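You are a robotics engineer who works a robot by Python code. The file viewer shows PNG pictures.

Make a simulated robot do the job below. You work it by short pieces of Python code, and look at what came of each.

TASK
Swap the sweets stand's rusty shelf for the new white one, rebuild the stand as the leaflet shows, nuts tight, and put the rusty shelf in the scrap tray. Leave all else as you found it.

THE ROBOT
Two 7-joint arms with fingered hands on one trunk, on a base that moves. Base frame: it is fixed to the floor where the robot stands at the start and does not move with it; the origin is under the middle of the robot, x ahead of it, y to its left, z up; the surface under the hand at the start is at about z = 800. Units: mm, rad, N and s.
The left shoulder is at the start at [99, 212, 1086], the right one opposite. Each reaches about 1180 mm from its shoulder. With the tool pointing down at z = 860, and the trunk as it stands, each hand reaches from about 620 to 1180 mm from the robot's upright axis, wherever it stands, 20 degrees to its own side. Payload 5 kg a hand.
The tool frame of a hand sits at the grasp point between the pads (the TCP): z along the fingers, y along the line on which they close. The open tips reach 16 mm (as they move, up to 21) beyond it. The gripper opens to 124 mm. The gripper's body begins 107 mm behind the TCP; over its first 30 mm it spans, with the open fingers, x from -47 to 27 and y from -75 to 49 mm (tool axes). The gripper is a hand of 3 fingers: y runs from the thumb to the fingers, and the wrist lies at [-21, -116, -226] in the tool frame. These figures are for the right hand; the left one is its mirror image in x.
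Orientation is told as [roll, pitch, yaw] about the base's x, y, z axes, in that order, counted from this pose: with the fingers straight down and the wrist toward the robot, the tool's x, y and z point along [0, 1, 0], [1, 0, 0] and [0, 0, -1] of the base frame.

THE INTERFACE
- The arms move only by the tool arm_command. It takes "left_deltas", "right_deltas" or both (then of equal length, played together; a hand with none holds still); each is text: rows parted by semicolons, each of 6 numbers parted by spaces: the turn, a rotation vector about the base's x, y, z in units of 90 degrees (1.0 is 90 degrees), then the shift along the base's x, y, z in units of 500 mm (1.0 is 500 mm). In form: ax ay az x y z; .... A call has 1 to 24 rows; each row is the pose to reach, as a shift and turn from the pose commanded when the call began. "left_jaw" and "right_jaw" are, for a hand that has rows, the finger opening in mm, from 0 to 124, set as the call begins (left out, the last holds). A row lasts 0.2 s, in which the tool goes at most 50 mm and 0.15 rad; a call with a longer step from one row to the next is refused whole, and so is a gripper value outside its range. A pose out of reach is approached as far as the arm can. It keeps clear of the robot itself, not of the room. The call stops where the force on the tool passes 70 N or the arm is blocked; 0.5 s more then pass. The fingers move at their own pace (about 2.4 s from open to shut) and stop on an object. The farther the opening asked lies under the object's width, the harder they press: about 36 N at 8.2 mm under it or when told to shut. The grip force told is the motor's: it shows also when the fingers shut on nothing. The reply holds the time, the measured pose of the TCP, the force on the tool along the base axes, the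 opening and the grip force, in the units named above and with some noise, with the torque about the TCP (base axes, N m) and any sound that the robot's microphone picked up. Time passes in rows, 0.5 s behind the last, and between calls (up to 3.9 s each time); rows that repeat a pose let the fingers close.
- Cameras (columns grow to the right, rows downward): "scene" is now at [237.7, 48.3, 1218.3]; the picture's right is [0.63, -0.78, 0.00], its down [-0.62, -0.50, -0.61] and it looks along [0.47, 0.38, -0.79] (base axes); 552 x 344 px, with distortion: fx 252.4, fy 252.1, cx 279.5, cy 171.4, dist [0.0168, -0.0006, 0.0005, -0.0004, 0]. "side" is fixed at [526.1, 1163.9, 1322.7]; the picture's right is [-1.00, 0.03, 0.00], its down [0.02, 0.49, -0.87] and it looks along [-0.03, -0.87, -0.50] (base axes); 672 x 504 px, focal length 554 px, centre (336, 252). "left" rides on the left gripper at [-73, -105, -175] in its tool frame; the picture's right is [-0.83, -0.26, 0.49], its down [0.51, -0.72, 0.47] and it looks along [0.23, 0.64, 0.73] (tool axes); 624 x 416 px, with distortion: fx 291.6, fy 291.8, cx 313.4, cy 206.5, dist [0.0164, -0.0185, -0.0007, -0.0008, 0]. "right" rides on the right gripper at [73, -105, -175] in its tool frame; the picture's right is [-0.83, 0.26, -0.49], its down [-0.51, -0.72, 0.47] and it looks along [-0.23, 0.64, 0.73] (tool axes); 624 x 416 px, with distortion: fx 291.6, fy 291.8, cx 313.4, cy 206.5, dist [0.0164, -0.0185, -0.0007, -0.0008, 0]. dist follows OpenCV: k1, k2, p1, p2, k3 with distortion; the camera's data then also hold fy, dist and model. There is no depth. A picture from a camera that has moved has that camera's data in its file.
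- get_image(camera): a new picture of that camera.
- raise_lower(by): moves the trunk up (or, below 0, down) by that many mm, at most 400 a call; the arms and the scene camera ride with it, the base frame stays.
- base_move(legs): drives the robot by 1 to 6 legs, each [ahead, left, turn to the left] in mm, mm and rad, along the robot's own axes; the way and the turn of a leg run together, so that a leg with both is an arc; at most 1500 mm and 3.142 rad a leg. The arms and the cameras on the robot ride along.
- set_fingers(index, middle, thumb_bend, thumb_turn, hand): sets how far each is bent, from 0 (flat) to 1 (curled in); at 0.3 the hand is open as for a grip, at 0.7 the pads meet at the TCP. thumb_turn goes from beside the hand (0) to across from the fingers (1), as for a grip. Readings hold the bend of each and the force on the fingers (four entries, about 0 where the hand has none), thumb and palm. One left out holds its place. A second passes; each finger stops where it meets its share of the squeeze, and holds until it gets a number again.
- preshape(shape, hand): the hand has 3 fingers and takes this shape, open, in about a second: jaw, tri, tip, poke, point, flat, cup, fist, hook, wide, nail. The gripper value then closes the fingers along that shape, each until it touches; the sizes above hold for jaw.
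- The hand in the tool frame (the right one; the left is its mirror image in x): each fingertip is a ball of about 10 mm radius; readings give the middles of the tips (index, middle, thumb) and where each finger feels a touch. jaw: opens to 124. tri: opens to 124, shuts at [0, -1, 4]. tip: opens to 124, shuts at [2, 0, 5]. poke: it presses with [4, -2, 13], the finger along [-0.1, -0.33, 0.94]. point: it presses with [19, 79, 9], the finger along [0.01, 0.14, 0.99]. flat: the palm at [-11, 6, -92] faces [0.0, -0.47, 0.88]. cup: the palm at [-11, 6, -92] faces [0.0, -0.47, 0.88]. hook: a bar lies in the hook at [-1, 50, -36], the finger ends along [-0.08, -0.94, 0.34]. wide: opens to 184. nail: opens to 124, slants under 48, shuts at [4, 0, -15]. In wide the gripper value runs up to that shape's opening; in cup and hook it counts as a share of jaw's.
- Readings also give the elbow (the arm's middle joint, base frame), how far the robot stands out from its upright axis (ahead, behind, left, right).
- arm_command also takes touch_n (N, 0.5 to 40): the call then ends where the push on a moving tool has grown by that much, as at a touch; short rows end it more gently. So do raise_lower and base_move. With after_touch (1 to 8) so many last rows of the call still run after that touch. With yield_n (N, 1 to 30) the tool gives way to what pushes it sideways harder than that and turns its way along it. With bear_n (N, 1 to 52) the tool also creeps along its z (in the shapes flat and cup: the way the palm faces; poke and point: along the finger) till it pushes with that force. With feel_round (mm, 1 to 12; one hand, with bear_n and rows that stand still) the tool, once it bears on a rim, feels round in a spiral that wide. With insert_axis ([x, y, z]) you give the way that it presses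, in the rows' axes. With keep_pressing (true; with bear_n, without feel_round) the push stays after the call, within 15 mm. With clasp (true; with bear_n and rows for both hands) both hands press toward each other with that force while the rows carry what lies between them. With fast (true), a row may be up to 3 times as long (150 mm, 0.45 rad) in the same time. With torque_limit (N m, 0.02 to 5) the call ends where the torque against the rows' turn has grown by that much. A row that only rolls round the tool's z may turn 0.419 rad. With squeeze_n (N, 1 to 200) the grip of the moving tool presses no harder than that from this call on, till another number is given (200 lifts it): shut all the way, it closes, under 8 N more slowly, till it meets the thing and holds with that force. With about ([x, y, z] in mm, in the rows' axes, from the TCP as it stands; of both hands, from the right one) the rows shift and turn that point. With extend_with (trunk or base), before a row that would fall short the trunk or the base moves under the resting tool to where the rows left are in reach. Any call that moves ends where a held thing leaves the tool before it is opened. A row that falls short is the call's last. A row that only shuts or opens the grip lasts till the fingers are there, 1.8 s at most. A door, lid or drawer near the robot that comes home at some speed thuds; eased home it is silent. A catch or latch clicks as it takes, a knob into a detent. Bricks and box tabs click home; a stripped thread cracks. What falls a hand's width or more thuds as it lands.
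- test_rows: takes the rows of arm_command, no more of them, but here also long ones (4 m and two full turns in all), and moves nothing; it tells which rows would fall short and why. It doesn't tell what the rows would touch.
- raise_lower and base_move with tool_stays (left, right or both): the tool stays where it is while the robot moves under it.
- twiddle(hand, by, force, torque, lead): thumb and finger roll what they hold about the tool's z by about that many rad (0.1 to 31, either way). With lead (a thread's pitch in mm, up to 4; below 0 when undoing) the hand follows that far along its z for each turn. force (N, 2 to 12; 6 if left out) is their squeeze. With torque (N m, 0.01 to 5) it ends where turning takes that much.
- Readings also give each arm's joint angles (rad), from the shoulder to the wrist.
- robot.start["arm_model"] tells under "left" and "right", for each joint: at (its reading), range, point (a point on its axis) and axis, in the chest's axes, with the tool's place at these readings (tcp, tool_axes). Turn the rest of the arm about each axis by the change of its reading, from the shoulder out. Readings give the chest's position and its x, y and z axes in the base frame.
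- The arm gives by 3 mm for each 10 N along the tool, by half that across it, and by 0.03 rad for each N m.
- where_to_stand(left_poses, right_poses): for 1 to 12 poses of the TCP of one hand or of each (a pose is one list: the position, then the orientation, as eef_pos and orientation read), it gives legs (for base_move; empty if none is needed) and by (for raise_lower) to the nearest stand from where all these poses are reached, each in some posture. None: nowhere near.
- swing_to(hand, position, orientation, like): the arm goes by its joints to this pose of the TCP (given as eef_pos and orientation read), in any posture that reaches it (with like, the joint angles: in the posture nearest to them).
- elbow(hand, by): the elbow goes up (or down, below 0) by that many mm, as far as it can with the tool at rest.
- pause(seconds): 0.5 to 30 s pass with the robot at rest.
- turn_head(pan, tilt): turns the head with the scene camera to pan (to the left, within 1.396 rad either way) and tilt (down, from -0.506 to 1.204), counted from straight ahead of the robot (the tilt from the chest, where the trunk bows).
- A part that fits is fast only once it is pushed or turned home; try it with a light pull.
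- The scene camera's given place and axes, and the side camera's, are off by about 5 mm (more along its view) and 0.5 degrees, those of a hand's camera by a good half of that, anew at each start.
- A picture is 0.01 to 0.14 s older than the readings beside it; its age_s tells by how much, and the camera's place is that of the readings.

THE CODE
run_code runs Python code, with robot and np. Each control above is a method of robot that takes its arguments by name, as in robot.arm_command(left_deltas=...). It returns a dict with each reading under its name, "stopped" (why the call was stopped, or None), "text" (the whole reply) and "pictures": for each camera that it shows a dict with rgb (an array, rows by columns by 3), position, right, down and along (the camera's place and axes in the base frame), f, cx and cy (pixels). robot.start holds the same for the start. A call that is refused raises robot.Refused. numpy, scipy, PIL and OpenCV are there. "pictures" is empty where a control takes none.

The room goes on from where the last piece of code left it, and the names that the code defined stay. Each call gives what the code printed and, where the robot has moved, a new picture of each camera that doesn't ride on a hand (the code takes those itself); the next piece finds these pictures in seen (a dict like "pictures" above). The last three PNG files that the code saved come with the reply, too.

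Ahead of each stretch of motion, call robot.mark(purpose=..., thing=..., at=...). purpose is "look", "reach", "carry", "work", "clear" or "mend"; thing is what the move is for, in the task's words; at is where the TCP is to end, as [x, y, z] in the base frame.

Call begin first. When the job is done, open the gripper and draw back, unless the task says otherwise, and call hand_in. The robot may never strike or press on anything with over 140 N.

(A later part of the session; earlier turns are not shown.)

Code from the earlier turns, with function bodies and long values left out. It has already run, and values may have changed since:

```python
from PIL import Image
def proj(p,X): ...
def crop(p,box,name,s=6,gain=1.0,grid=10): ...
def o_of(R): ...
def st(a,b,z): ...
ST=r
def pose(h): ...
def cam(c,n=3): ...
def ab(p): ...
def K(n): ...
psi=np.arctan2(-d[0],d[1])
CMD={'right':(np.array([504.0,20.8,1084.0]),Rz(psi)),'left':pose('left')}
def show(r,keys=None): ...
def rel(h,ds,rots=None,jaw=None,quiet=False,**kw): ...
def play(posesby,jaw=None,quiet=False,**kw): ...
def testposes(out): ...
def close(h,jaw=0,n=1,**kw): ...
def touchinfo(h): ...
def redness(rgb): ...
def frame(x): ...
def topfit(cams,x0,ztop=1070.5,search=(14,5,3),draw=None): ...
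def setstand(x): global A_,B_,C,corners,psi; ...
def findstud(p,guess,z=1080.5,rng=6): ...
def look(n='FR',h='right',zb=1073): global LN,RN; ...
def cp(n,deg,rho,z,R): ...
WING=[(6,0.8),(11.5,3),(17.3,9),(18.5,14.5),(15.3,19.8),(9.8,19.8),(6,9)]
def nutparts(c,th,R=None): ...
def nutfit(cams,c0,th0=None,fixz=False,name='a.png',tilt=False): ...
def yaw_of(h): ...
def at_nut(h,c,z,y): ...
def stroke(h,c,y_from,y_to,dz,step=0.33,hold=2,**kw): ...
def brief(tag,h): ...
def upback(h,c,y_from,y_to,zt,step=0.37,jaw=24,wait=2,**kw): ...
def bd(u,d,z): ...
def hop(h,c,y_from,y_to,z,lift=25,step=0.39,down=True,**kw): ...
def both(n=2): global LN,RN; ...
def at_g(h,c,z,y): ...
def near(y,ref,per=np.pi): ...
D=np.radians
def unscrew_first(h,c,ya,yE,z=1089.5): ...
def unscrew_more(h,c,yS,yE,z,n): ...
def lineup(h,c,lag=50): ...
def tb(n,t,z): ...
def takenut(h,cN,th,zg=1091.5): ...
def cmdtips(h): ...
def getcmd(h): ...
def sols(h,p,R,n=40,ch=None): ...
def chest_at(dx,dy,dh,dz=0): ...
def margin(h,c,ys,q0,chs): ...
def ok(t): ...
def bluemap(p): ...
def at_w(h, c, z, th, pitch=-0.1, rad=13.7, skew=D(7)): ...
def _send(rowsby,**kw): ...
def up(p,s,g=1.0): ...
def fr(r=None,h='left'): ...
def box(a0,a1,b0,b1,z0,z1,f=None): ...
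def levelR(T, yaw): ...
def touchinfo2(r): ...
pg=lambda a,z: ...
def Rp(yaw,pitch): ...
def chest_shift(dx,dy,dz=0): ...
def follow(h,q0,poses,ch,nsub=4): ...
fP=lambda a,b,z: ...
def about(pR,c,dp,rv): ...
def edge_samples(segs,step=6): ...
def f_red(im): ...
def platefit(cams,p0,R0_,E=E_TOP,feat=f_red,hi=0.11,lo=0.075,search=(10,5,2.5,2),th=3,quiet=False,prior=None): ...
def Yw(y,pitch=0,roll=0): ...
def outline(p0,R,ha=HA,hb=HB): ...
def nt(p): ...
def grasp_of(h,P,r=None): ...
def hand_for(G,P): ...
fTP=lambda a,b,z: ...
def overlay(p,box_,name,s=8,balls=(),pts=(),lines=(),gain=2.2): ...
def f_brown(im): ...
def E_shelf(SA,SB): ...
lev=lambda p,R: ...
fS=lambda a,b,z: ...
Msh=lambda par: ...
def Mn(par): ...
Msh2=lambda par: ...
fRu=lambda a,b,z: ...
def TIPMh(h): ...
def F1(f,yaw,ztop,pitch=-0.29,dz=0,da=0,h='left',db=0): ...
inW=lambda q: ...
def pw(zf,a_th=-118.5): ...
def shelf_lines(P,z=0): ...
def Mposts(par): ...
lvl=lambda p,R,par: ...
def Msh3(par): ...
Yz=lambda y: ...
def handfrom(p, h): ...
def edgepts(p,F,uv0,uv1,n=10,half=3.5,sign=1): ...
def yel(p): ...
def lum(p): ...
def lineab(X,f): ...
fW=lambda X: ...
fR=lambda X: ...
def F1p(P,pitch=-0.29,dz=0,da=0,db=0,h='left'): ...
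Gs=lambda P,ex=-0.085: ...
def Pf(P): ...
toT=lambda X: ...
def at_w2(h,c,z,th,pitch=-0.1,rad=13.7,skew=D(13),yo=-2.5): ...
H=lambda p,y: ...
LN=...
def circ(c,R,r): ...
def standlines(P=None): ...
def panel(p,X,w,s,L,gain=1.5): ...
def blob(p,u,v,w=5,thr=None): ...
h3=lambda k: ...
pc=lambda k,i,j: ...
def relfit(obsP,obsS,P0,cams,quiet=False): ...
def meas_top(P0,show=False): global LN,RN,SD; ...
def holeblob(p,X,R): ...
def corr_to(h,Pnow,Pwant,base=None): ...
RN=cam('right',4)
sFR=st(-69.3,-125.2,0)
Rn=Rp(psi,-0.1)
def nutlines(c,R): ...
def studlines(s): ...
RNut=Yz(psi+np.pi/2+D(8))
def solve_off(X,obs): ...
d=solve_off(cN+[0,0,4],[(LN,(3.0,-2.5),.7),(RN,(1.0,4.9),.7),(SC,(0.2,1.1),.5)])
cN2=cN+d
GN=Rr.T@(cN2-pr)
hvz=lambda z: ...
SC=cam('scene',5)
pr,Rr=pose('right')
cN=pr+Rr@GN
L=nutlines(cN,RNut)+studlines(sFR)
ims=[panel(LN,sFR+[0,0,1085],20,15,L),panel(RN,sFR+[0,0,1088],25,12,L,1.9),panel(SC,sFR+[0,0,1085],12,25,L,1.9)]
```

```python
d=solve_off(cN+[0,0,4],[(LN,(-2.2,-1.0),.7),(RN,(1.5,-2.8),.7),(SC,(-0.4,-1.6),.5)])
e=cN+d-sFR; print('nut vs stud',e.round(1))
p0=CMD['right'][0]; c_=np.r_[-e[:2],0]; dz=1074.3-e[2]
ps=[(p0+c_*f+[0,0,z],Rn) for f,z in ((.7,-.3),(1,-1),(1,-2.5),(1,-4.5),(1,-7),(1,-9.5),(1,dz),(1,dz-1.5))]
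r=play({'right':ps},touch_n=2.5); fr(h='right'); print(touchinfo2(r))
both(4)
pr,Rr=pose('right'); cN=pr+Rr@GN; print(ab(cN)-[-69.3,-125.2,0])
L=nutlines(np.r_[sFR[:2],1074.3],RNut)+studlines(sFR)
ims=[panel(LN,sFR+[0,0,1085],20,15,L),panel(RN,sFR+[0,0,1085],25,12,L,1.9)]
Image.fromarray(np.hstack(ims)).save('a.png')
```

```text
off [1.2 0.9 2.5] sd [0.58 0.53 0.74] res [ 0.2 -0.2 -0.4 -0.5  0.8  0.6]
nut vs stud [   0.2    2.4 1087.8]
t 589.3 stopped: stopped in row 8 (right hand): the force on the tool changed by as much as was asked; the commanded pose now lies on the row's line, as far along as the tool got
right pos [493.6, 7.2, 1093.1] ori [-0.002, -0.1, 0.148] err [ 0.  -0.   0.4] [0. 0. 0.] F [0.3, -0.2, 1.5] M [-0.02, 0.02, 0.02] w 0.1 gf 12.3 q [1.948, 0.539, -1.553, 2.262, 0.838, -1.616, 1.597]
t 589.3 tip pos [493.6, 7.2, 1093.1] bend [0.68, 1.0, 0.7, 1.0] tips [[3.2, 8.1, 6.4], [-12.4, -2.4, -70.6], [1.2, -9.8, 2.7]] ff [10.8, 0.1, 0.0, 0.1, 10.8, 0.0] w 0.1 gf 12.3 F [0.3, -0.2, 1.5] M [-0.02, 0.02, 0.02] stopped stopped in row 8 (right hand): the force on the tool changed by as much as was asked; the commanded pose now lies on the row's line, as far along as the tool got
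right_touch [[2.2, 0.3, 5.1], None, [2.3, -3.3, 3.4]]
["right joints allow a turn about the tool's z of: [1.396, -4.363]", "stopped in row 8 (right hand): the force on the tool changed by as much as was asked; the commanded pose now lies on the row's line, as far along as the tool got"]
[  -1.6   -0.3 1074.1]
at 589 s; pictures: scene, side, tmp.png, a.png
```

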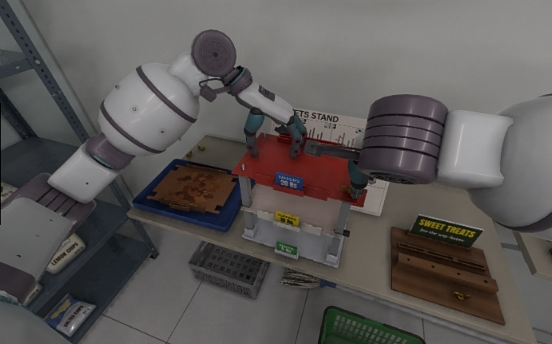

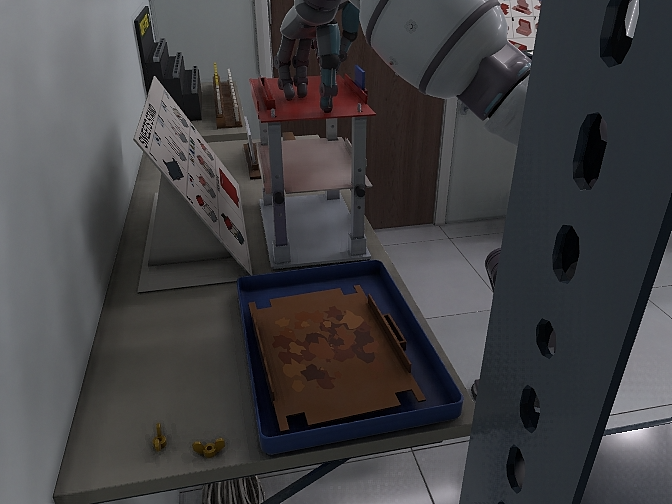

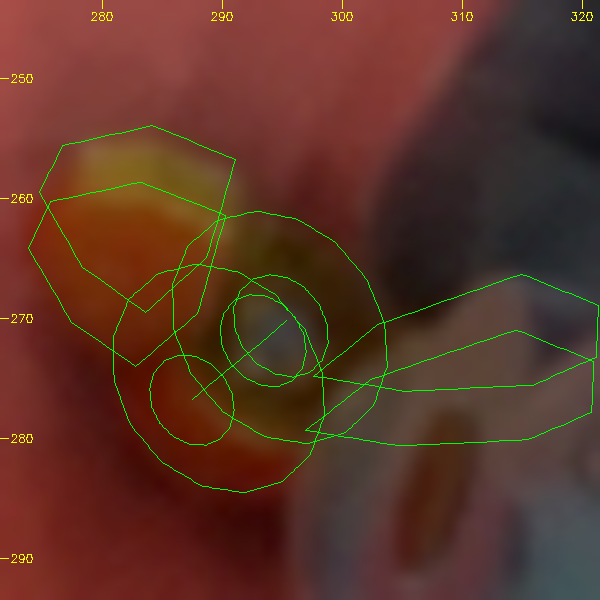

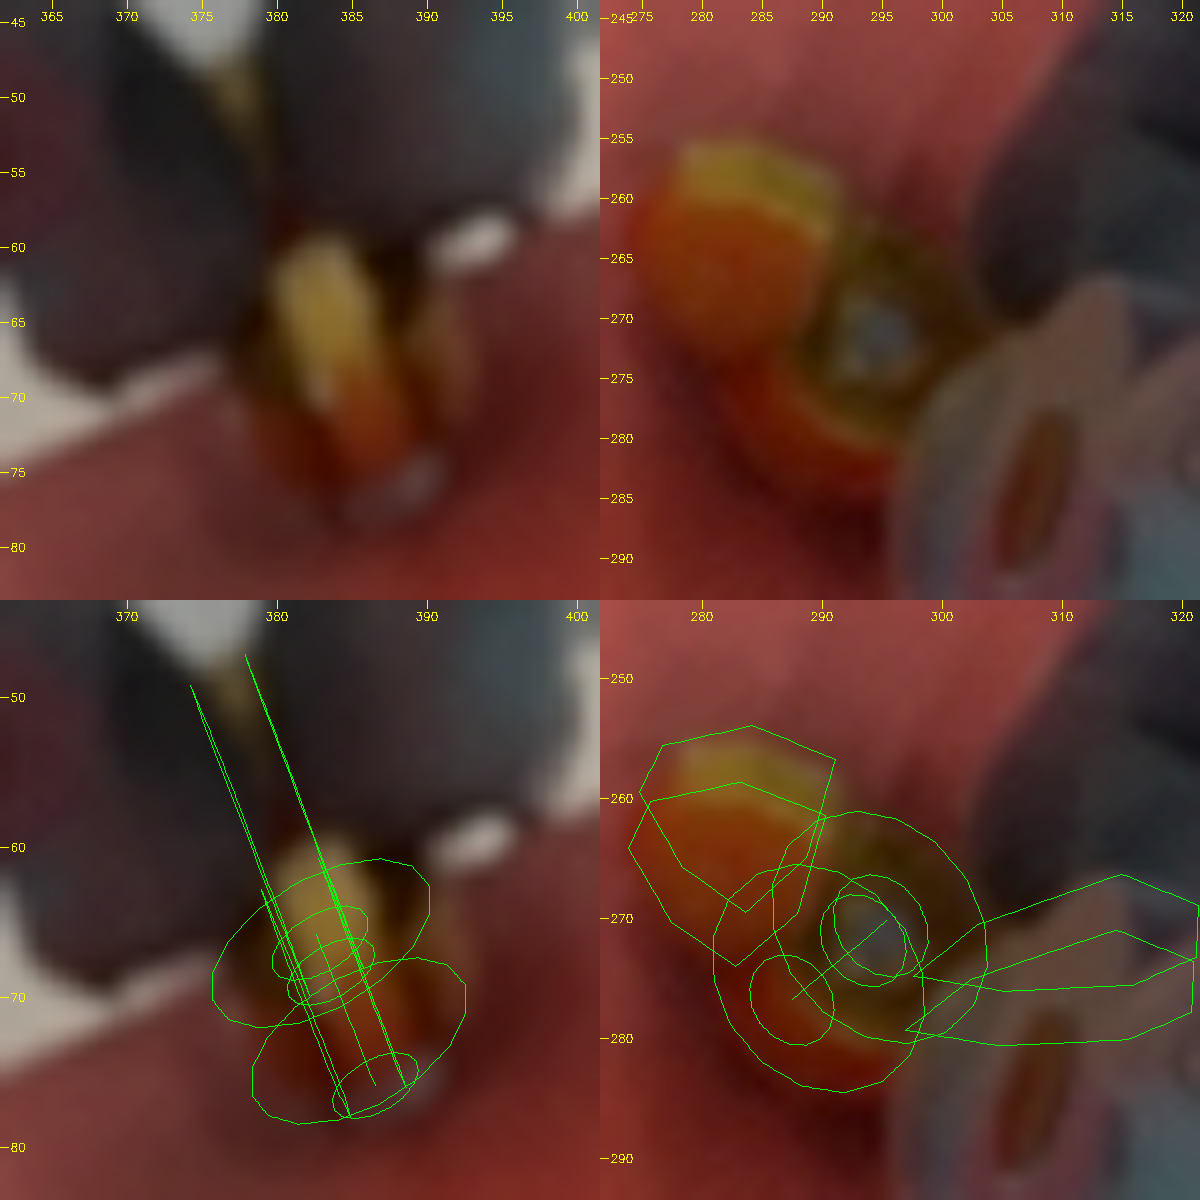

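```python
h='right'; CMD[h]=(getcmd(h),CMD[h][1])
cS=sFR+[-0.3,0.3,0]
yS,yE=psi+D(175),psi-D(22)
def release_poses(h,c,y0,yS,z,pitch=-0.1):
    p0,R0=CMD[h]; sg=np.sign(yS-y0); zt=z+25
    ps=[(p0,R0),(p0+[0,0,1],R0)]
    for f,zz,dy in ((.3,p0[2]+7,.03),(.7,p0[2]+16,.13),(1,zt,.27)):
        q,_=at_nut(h,c,zz,y0+sg*dy); ps.append((np.r_[(p0*(1-f)+q*f)[:2],zz],Rp(y0+sg*dy,pitch*(1-f))))
    ya,yb_=y0+sg*.27,yS-sg*.1; n=int(np.ceil(abs(yb_-ya)/.39)); tt=np.r_[.8,np.ones(max(n-1,0)),.6]; tt=np.cumsum(tt)/tt.sum()
    ps+=[at_nut(h,c,zt,ya+(yb_-ya)*t) for t in tt]
    return ps+[at_nut(h,c,z+25*f,yS) for f in (.7,.28,0)]
ps=release_poses(h,cS,psi,yS,1093.5)
if ok(testposes({h:ps})):
    robot.mark(purpose='work',thing='front right wing nut',at=list(at_nut(h,cS,1089.5,yE)[0].round(1)))
    r=play({h:ps},jaw={h:26},quiet=True); brief('hop',h)
    both(3); LN0=LN
    L=nutlines(np.r_[sFR[:2],1074.3],RNut)+studlines(sFR)
    ims=[panel(LN,sFR+[0,0,1085],25,12,L),panel(RN,sFR+[0,0,1085],30,10,L,1.9)]
    Image.fromarray(np.hstack(ims)).save('a.png'); show(r)
```

```text
['every row is in reach']
hop t 594.1 stop None z 1094.5 err [2.9 0.8 1. ] F [-0.5, -0.1, 0.3] Mz 0.03 w 25.4 touch None ff [0. 0. 0.] []
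t 594.1 stopped: None
left pos [529.0, 226.0, 1086.3] ori [0.001, 0.001, -1.05] err [-0.8 -0.9  8.6] [0.006 0.006 0.001] F [-0.6, 0.4, 19.2] M [0.06, 0.14, -0.03] w 76.3 gf 0.8 q [1.063, 0.895, -0.347, 1.967, 1.482, -1.557, -0.382]
right pos [495.3, 24.0, 1094.5] ori [0.0, 0.0, -3.08] err [2.9 0.8 1. ] [-0.    -0.    -0.001] F [-0.5, -0.1, 0.3] M [-0.03, 0.03, 0.03] w 25.4 gf 0.0 q [1.951, 0.29, -1.531, 1.522, 2.192, -1.815, -1.833]
at 594 s; pictures: scene, side, tmp.png, a.png
```

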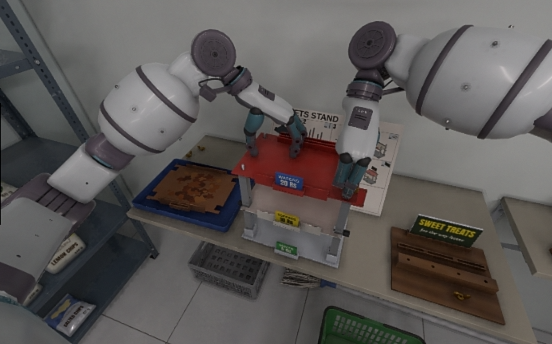

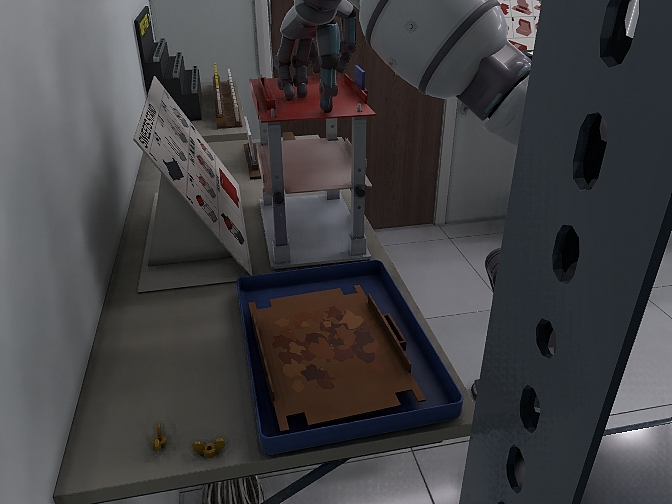

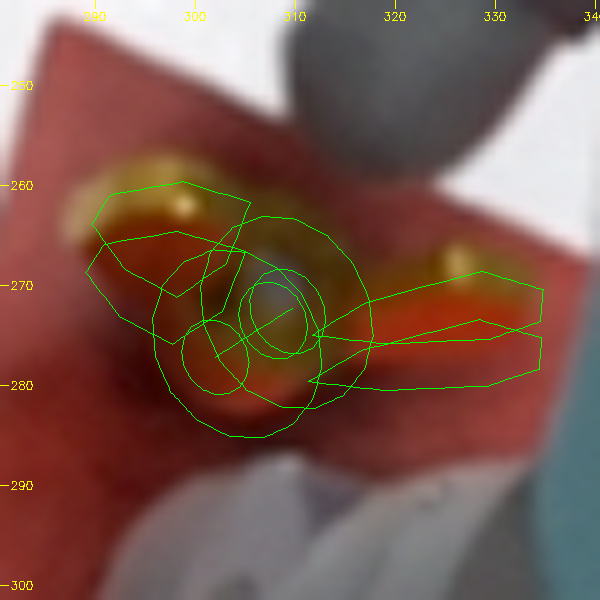

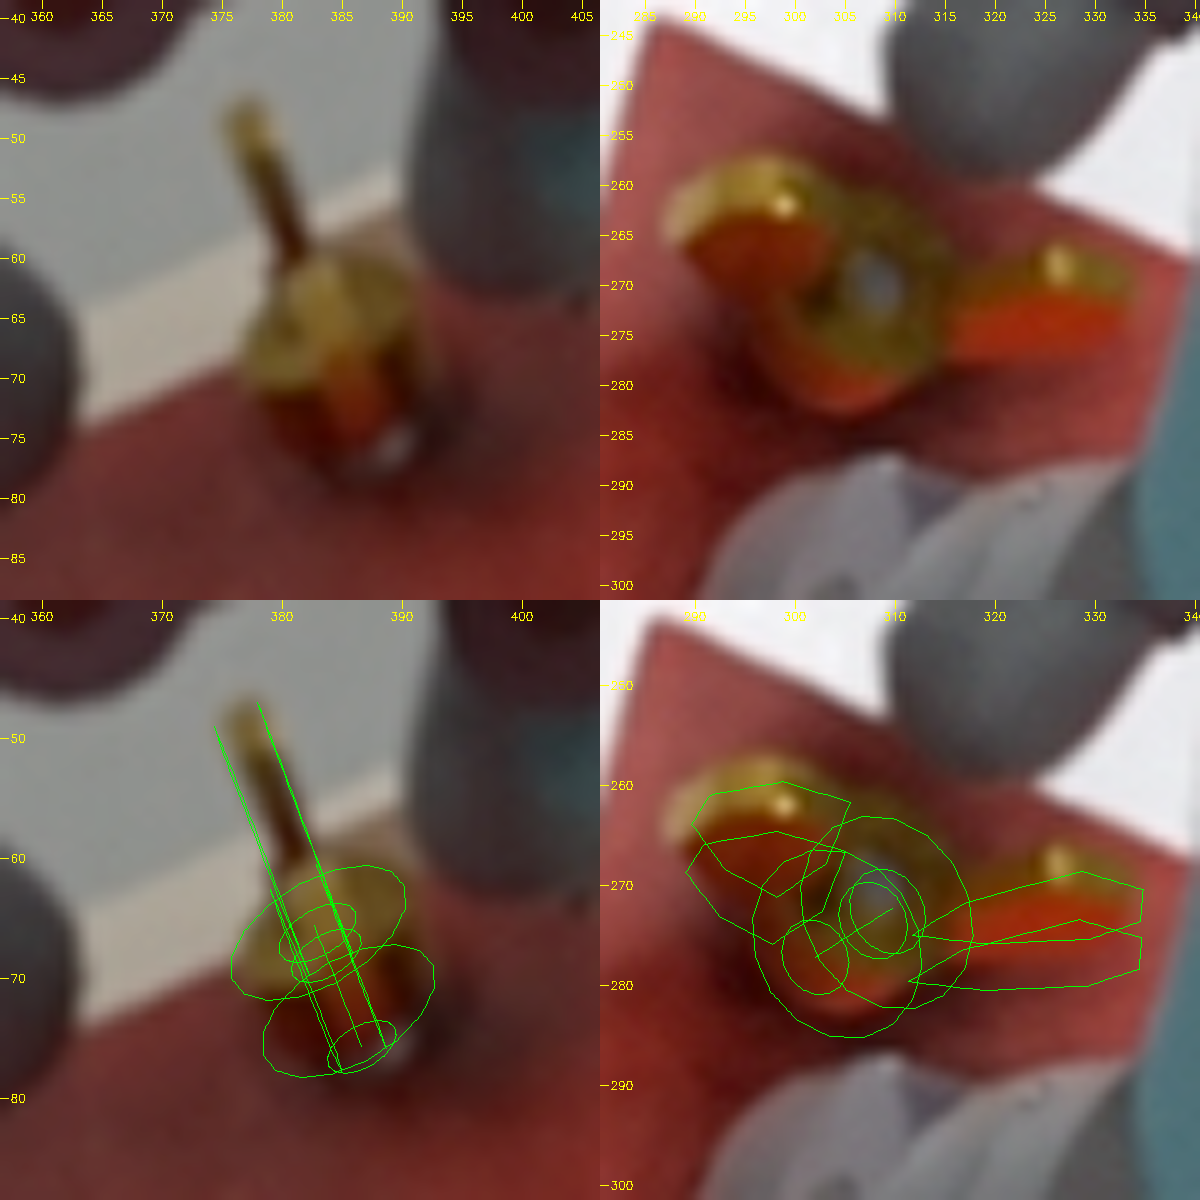

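```python
def npanel(p,s,w=20,k=12,gain=1.6):
    u,v=proj(p,np.r_[s[:2],1083])[0].round().astype(int); b=(u-w,v-w,u+w,v+w); return crop(p,b,'tmp.png',k,gain,grid=5)
hist=[npanel(LN0,sFR)]; z=1093.5
r=stroke(h,cS,yS,yE,-0.4,step=0.27,hold=0,torque_limit=0.2,jaw={h:21}); brief('turn 0',h); z-=0.4
LN=cam('left',3); hist.append(npanel(LN,sFR))
for k in (1,2):
    if r['stopped'] or not r.get(h+'_touch'): break
    r=hop(h,cS,yE,yS,z,jaw={h:26})
    if r['stopped'] or np.linalg.norm(r[h+'_force'])>4: brief('hop',h); break
    LN=cam('left',3); hist.append(npanel(LN,sFR))
    r=stroke(h,cS,yS,yE,-0.4,hold=0,torque_limit=0.2,jaw={h:21}); z-=0.4; brief('turn %d'%k,h)
    LN=cam('left',3); hist.append(npanel(LN,sFR))
while len(hist)%3: hist.append(hist[0]*0)
Image.fromarray(np.vstack([np.hstack(hist[i:i+3]) for i in range(0,len(hist),3)])).save('a.png')
```

```text
turn 0 t 598.0 stop stopped in row 14 (right hand): the held thing left the tool; the commanded pose is now the measured one z 1092.9 err [-0. -0.  0.] F [-0.3, -0.1, 0.0] Mz 0.0 w 20.9 touch None ff [0.  0.  0.1] []
at 598 s; pictures: scene, side, tmp.png, a.png
```

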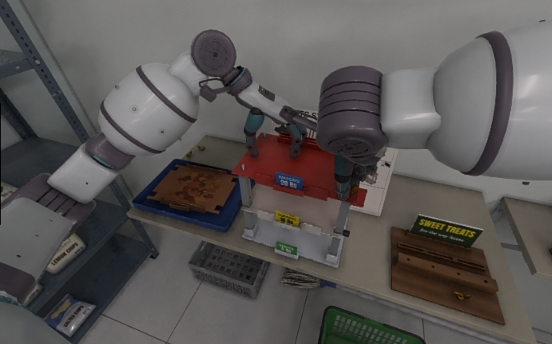

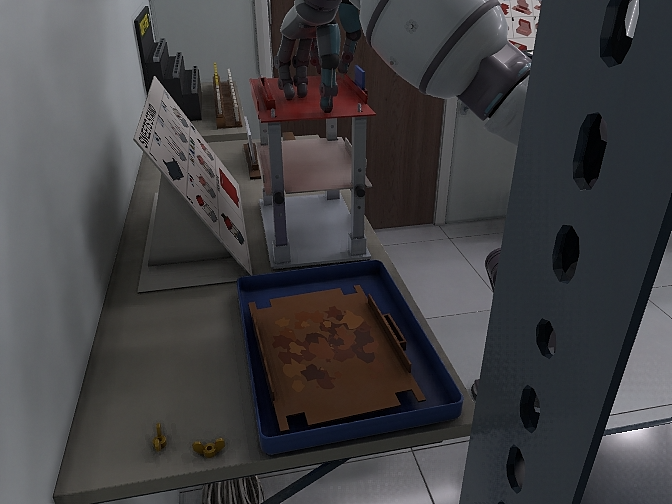

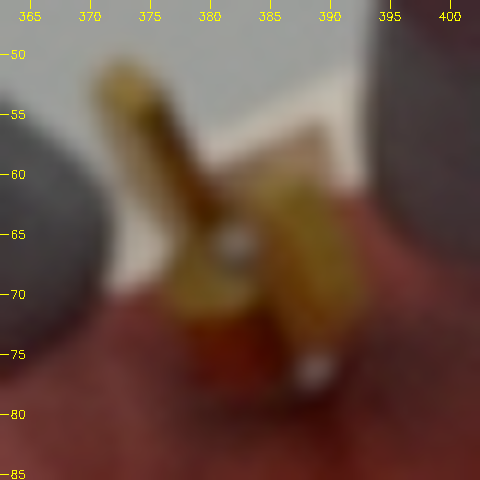

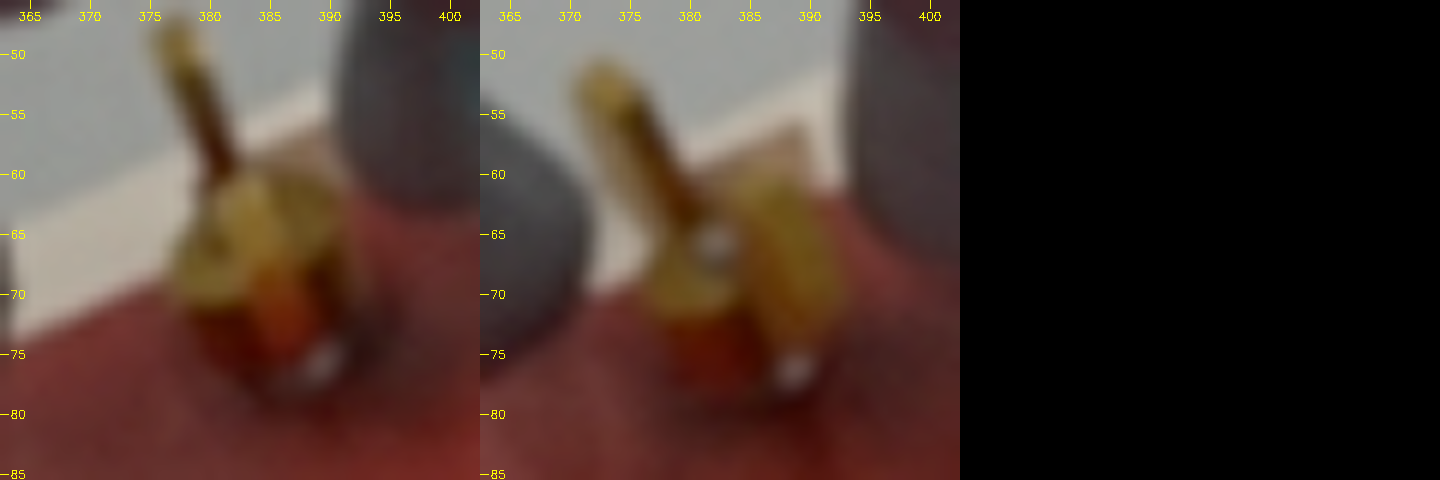

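```python
def benign(r): return (not r['stopped']) or 'left the tool' in r['stopped']
def resync(h):
    CMD[h]=(getcmd(h),CMD[h][1])
def screw(h,c,yS,yE,z,n,ocam,tl=0.2,dz=-0.45,hist=None):
    for k in range(n):
        r=hop(h,c,yaw_now(h,yE),yS,z,jaw={h:26})
        if r['stopped'] or np.linalg.norm(r[h+'_force'])>4: brief('hop',h); return z,'hop'
        r=stroke(h,c,yS,yE,dz,hold=0,torque_limit=tl,jaw={h:21}); z+=dz; brief('turn yaw %.0f'%np.degrees(yaw_now(h,(yS+yE)/2)-psi),h)
        if hist is not None: hist.append(npanel(cam(ocam,3),c))
        if r['stopped']: resync(h)
        if not benign(r): return z,'torque'
    return z,None
def yaw_now(h,ref): return near(o_of(CMD[h][1])[2],ref,2*np.pi)
def sheet(hist,name='a.png',n=4):
    hh=list(hist)
    while len(hh)%n: hh.append(hh[0]*0)
    Image.fromarray(np.vstack([np.hstack(hh[i:i+n]) for i in range(0,len(hh),n)])).save(name)
resync(h); print(np.degrees(yaw_now(h,yE)-psi))
hist=hist[:2]
z,why=screw(h,cS,yS,yE,z,3,'left',hist=hist); print(z,why); sheet(hist,n=3)
```

```text
-21.967212406061265
turn yaw -22 t 604.9 stop None z 1093.2 err [-0.4  1.   0.6] F [-0.3, -1.2, 1.2] Mz 0.01 w 15.3 touch [[-3.3, 11.1, 5.0], None, [6.8, -9.9, 3.4]] ff [1. 0. 1.] []
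turn yaw -22 t 611.7 stop None z 1091.1 err [-1.3 -0.2 -1.1] F [0.7, -0.5, 1.2] Mz 0.03 w 20.4 touch [[-4.6, 15.5, 5.7], None, [8.2, -13.6, 3.9]] ff [1.4 0.  0.9] []
turn yaw -22 t 618.9 stop None z 1091.8 err [-1.2  0.2  0.1] F [-0.1, -1.6, 0.3] Mz 0.04 w 16.1 touch [[-4.3, 12.7, 5.6], None, [8.4, -13.9, 3.1]] ff [0.7 0.  1.4] []
1091.7499999999998 None
at 619 s; pictures: scene, side, tmp.png, a.png
```

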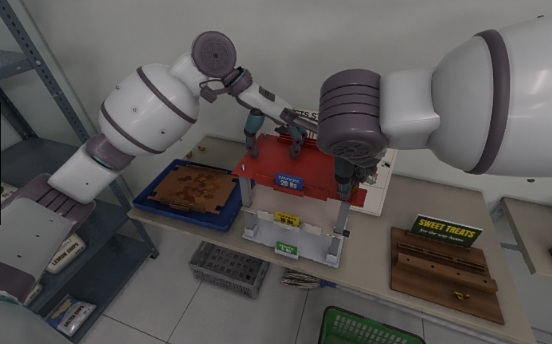

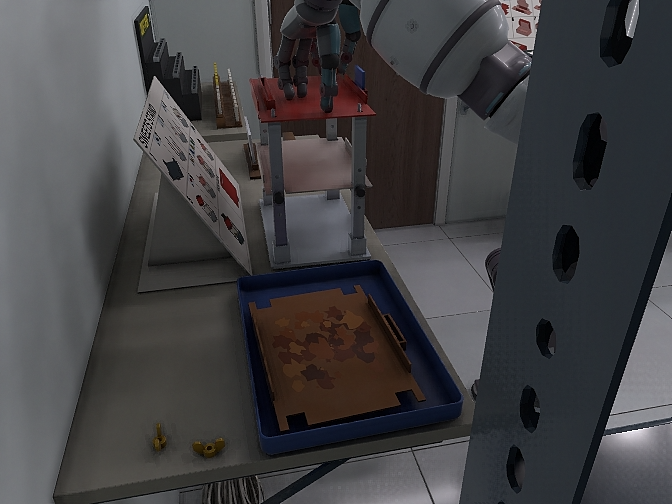

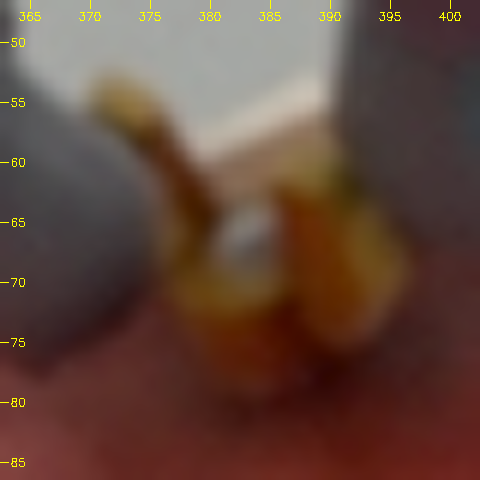

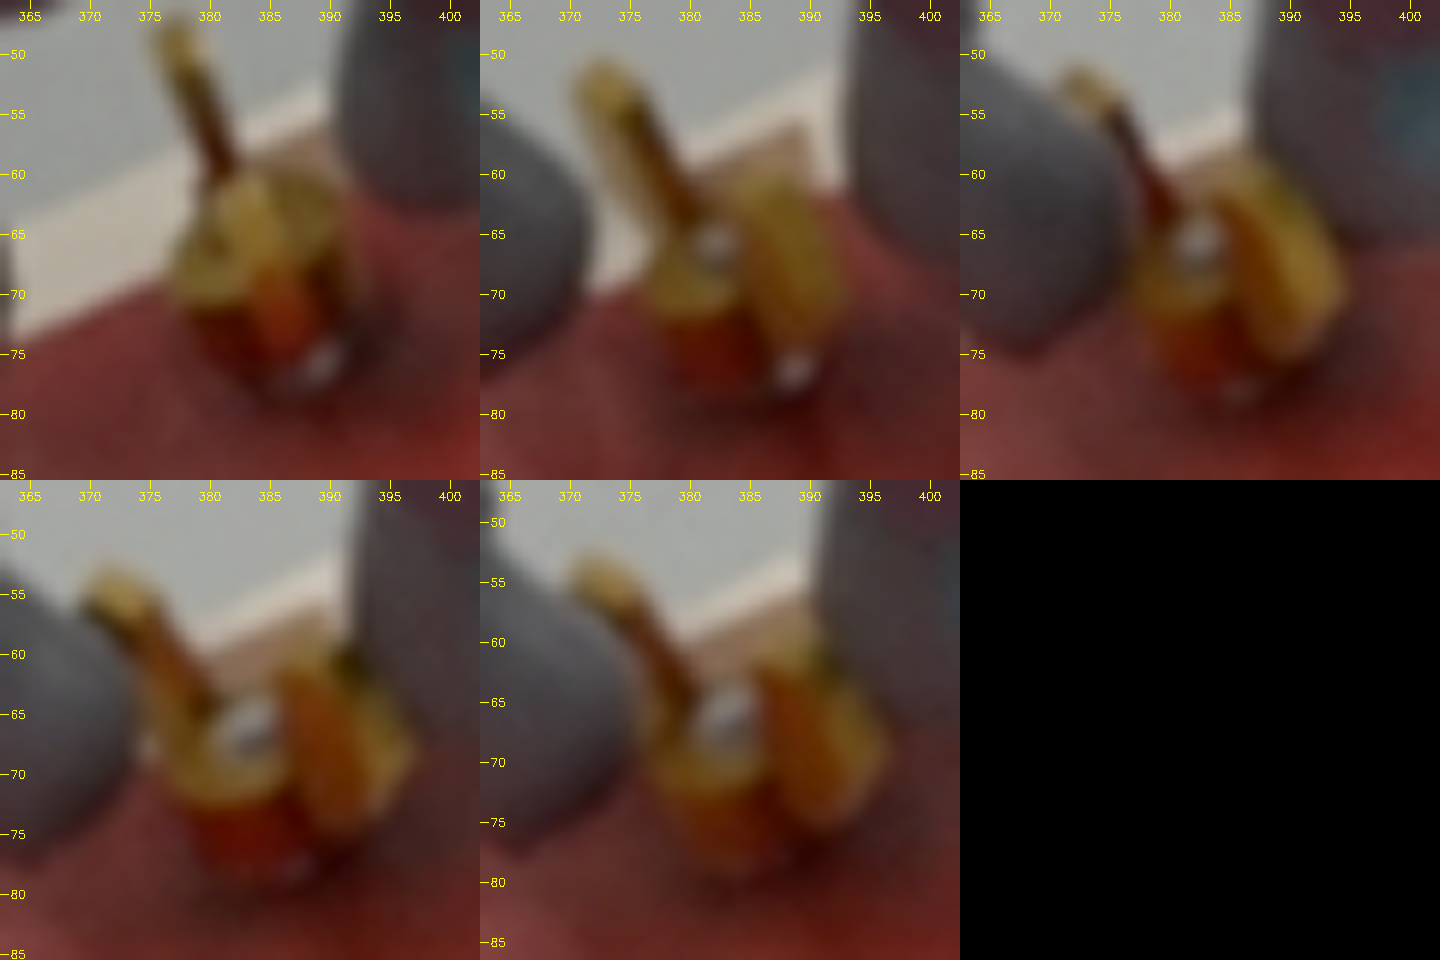

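```python
hist=[]
z,why=screw(h,cS,yS,yE,z,6,'left',hist=hist,tl=0.15); print(z,why); sheet(hist,n=3); print(touchinfo2(ST)); fr(h=h)
```

```text
turn yaw -22 t 625.6 stop None z 1091.7 err [ 1.4 -0.5  0.4] F [-0.2, 0.8, -0.4] Mz 0.04 w 18.5 touch [[-0.9, 8.0, 6.6], None, [6.9, -7.9, 2.3]] ff [2.1 0.  1.5] []
turn yaw -22 t 632.4 stop None z 1089.1 err [ 0.3  0.2 -1.7] F [-1.1, -1.4, 0.4] Mz 0.0 w 21.0 touch [[-4.5, 15.3, 5.2], None, [7.6, -15.5, 3.2]] ff [0.7 0.  1.4] []
turn yaw -22 t 639.3 stop None z 1089.9 err [ 1.3 -0.5 -0.5] F [-0.6, -0.4, 1.4] Mz 0.01 w 19.1 touch [[-5.5, 13.0, 5.3], None, [8.7, -13.3, 3.7]] ff [0.5 0.  1.3] []
turn yaw -22 t 646.2 stop None z 1090.3 err [-0.6 -1.1  0.4] F [-0.5, 0.4, 0.5] Mz 0.02 w 16.7 touch [[-3.9, 10.9, 4.1], None, [8.8, -9.1, 2.8]] ff [0.9 0.  0.4] []
turn yaw 59 t 652.2 stop stopped in row 8 (right hand): the torque grew by the amount asked; the commanded pose is now the measured one z 1088.3 err [-0.1  0.  -0.1] F [-0.7, 0.3, -0.3] Mz 0.13 w 19.0 touch [[-3.7, 14.0, 4.4], None, [4.9, -15.6, 2.8]] ff [5.  0.  3.8] []
1089.4999999999995 torque
["right joints allow a turn about the tool's z of: [3.142, -3.316]", 'stopped in row 8 (right hand): the torque grew by the amount asked; the commanded pose is now the measured one']
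t 652.2 tip pos [489.5, 19.5, 1088.3] bend [0.65, 0.95, 0.64, 1.0] tips [[3.4, 17.3, 4.7], [-12.7, -3.9, -60.3], [-2.4, -20.0, 3.9]] ff [5.0, 0.0, 0.0, 0.0, 3.8, 0.0] w 19.0 gf 1.7 F [-0.7, 0.3, -0.3] M [0.0, -0.03, 0.13] stopped stopped in row 8 (right hand): the torque grew by the amount asked; the commanded pose is now the measured one
right_touch [[-3.7, 14.0, 4.4], None, [4.9, -15.6, 2.8]]
at 652 s; pictures: scene, side, tmp.png, a.png
```

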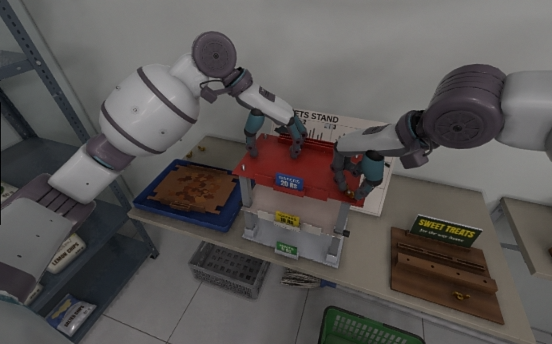

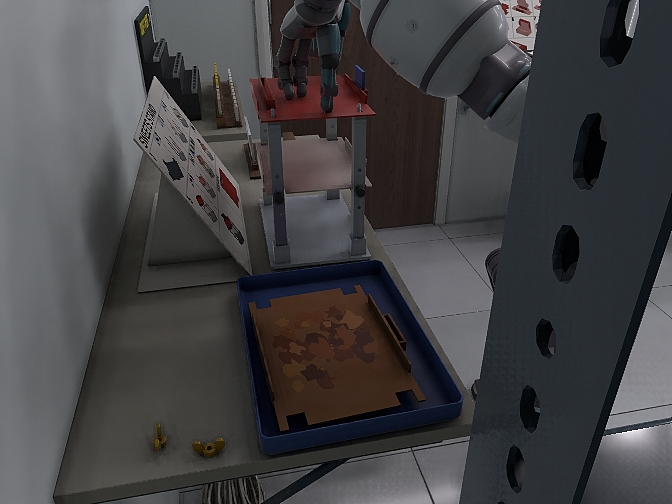

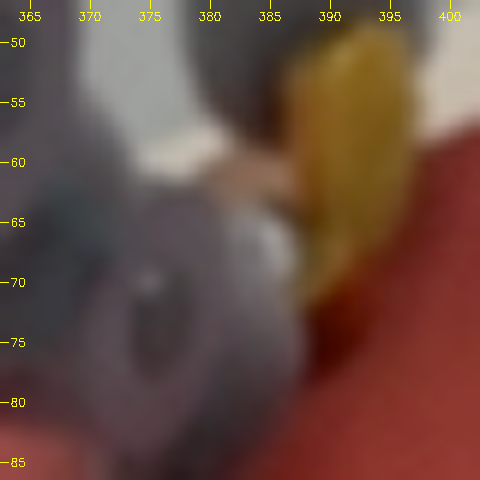

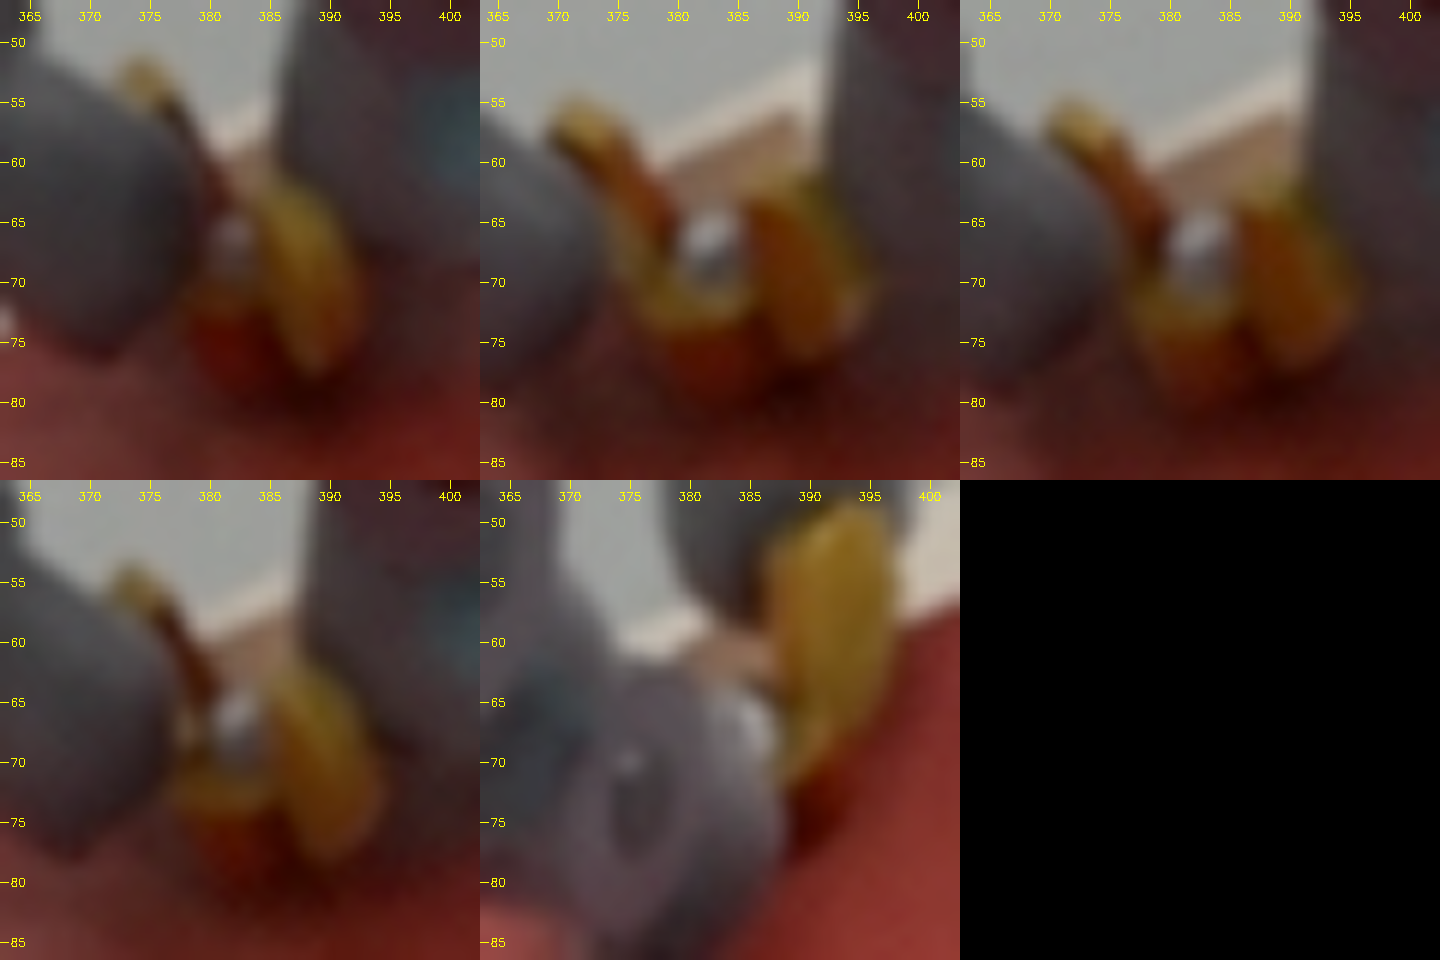

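```python
def nutang(h,c,th0,z=1070.5,name='b.png'):
    p=cam(h,3); cN,th=nutfit([p],np.r_[c[:2],z],th0,fixz=True,name=name); return near(th,th0)
y=yaw_now(h,psi+1.2); th=nutang(h,cS,y-D(30)); print('hand',np.degrees(y-psi),'nut',np.degrees(th-psi))
for k in range(2):
    r=stroke(h,cS,y,y-0.45,1089.3-CMD[h][0][2],step=0.07,hold=3,torque_limit=0.1); brief('tight',h)
    if r['stopped']: resync(h)
    y=near(o_of(pose(h)[1])[2],y,2*np.pi); th=nutang(h,cS,th-0.1); print('hand',np.degrees(y-psi),'nut',np.degrees(th-psi),r[h+'_fingertips'])
    if r[h+'_moment'][2]>0.3: break
```

```text
nut [ 491.1   22.2 1070.5] ab [ -69.4 -124.2 1070.5] wing deg rel stand 30.5 score -1.29 
hand 59.278202943489426 nut 30.464400258217488
tight t 653.4 stop stopped in row 4 (right hand): the torque grew by the amount asked; the commanded pose is now the measured one z 1088.2 err [-0.3  0.1 -0. ] F [-2.3, 0.9, -0.1] Mz 0.19 w 22.0 touch [[-3.3, 15.1, 4.2], None, [3.7, -17.8, 3.1]] ff [6. 0. 4.] []
nut [ 490.6   21.3 1070.5] ab [ -70.  -125.1 1070.5] wing deg rel stand 28.2 score -1.74 
hand 54.29347012585128 nut 28.180270374102392 [[2.4, 18.0, 3.9], [-13.5, -4.3, -58.9], [-3.4, -20.8, 2.6]]
tight t 654.4 stop stopped in row 3 (right hand): the torque grew by the amount asked; the commanded pose is now the measured one z 1090.0 err [-0.3  0.2 -0. ] F [-1.7, 1.1, -0.1] Mz 0.21 w 16.9 touch [[-3.9, 16.1, 5.4], None, [3.6, -17.3, 4.4]] ff [7.6 0.1 4.7] []
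nut [ 491.    22.  1070.5] ab [ -69.5 -124.5 1070.5] wing deg rel stand 25.5 score -1.58 
hand 50.68383601652711 nut 25.533762890395042 [[3.1, 18.1, 4.9], [-13.3, -4.2, -63.6], [-5.6, -19.5, 2.9]]
at 654 s; pictures: scene, side, b.png
```

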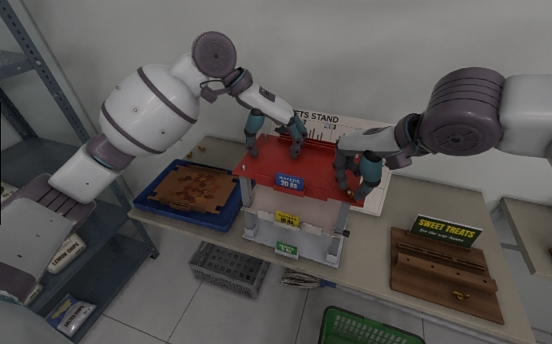

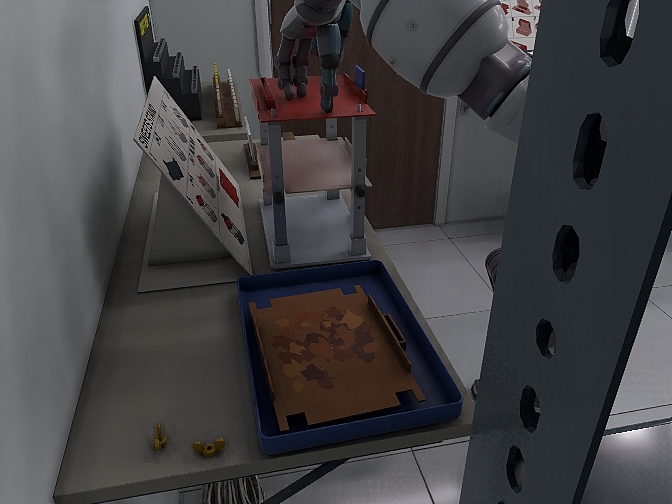

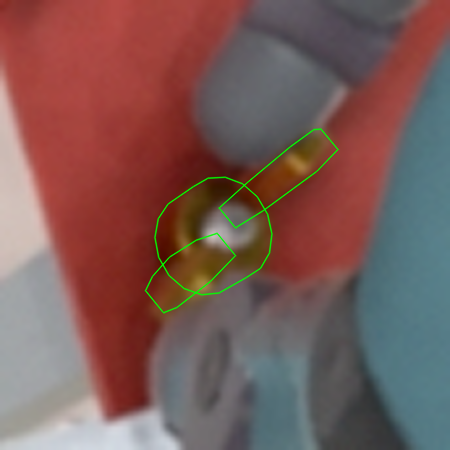

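```python
r=stroke(h,cS,y,y-0.35,1089.3-CMD[h][0][2],step=0.06,hold=2,torque_limit=0.15,jaw={h:13}); brief('tight',h)
if r['stopped']: resync(h)
y=near(o_of(pose(h)[1])[2],y,2*np.pi); th=nutang(h,cS,th-0.1); print('hand',np.degrees(y-psi),'nut',np.degrees(th-psi),r[h+'_fingertips'],touchinfo2(r))
LN=cam('left',3); Image.fromarray(npanel(LN,sFR,30,12)).save('a.png')
```

```text
tight t 656.2 stop stopped in row 5 (right hand): the torque grew by the amount asked; the commanded pose is now the measured one z 1090.1 err [-0.2  0.4 -0.3] F [-1.2, 2.8, -1.1] Mz 0.31 w 14.4 touch [[-2.7, 13.6, 3.8], None, [0.3, -16.1, 1.3]] ff [11.9  0.1  9.6] []
nut [ 488.5   20.8 1070.5] ab [ -72.2 -125.3 1070.5] wing deg rel stand 17.5 score -1.15 
hand 40.0841168066069 nut 17.52914607560477 [[2.7, 14.9, 5.0], [-13.3, -4.2, -65.7], [-7.7, -17.9, 3.1]] ["right joints allow a turn about the tool's z of: [2.793, -3.665]", 'stopped in row 5 (right hand): the torque grew by the amount asked; the commanded pose is now the measured one']
at 656 s; pictures: scene, side, b.png, tmp.png, a.png
```

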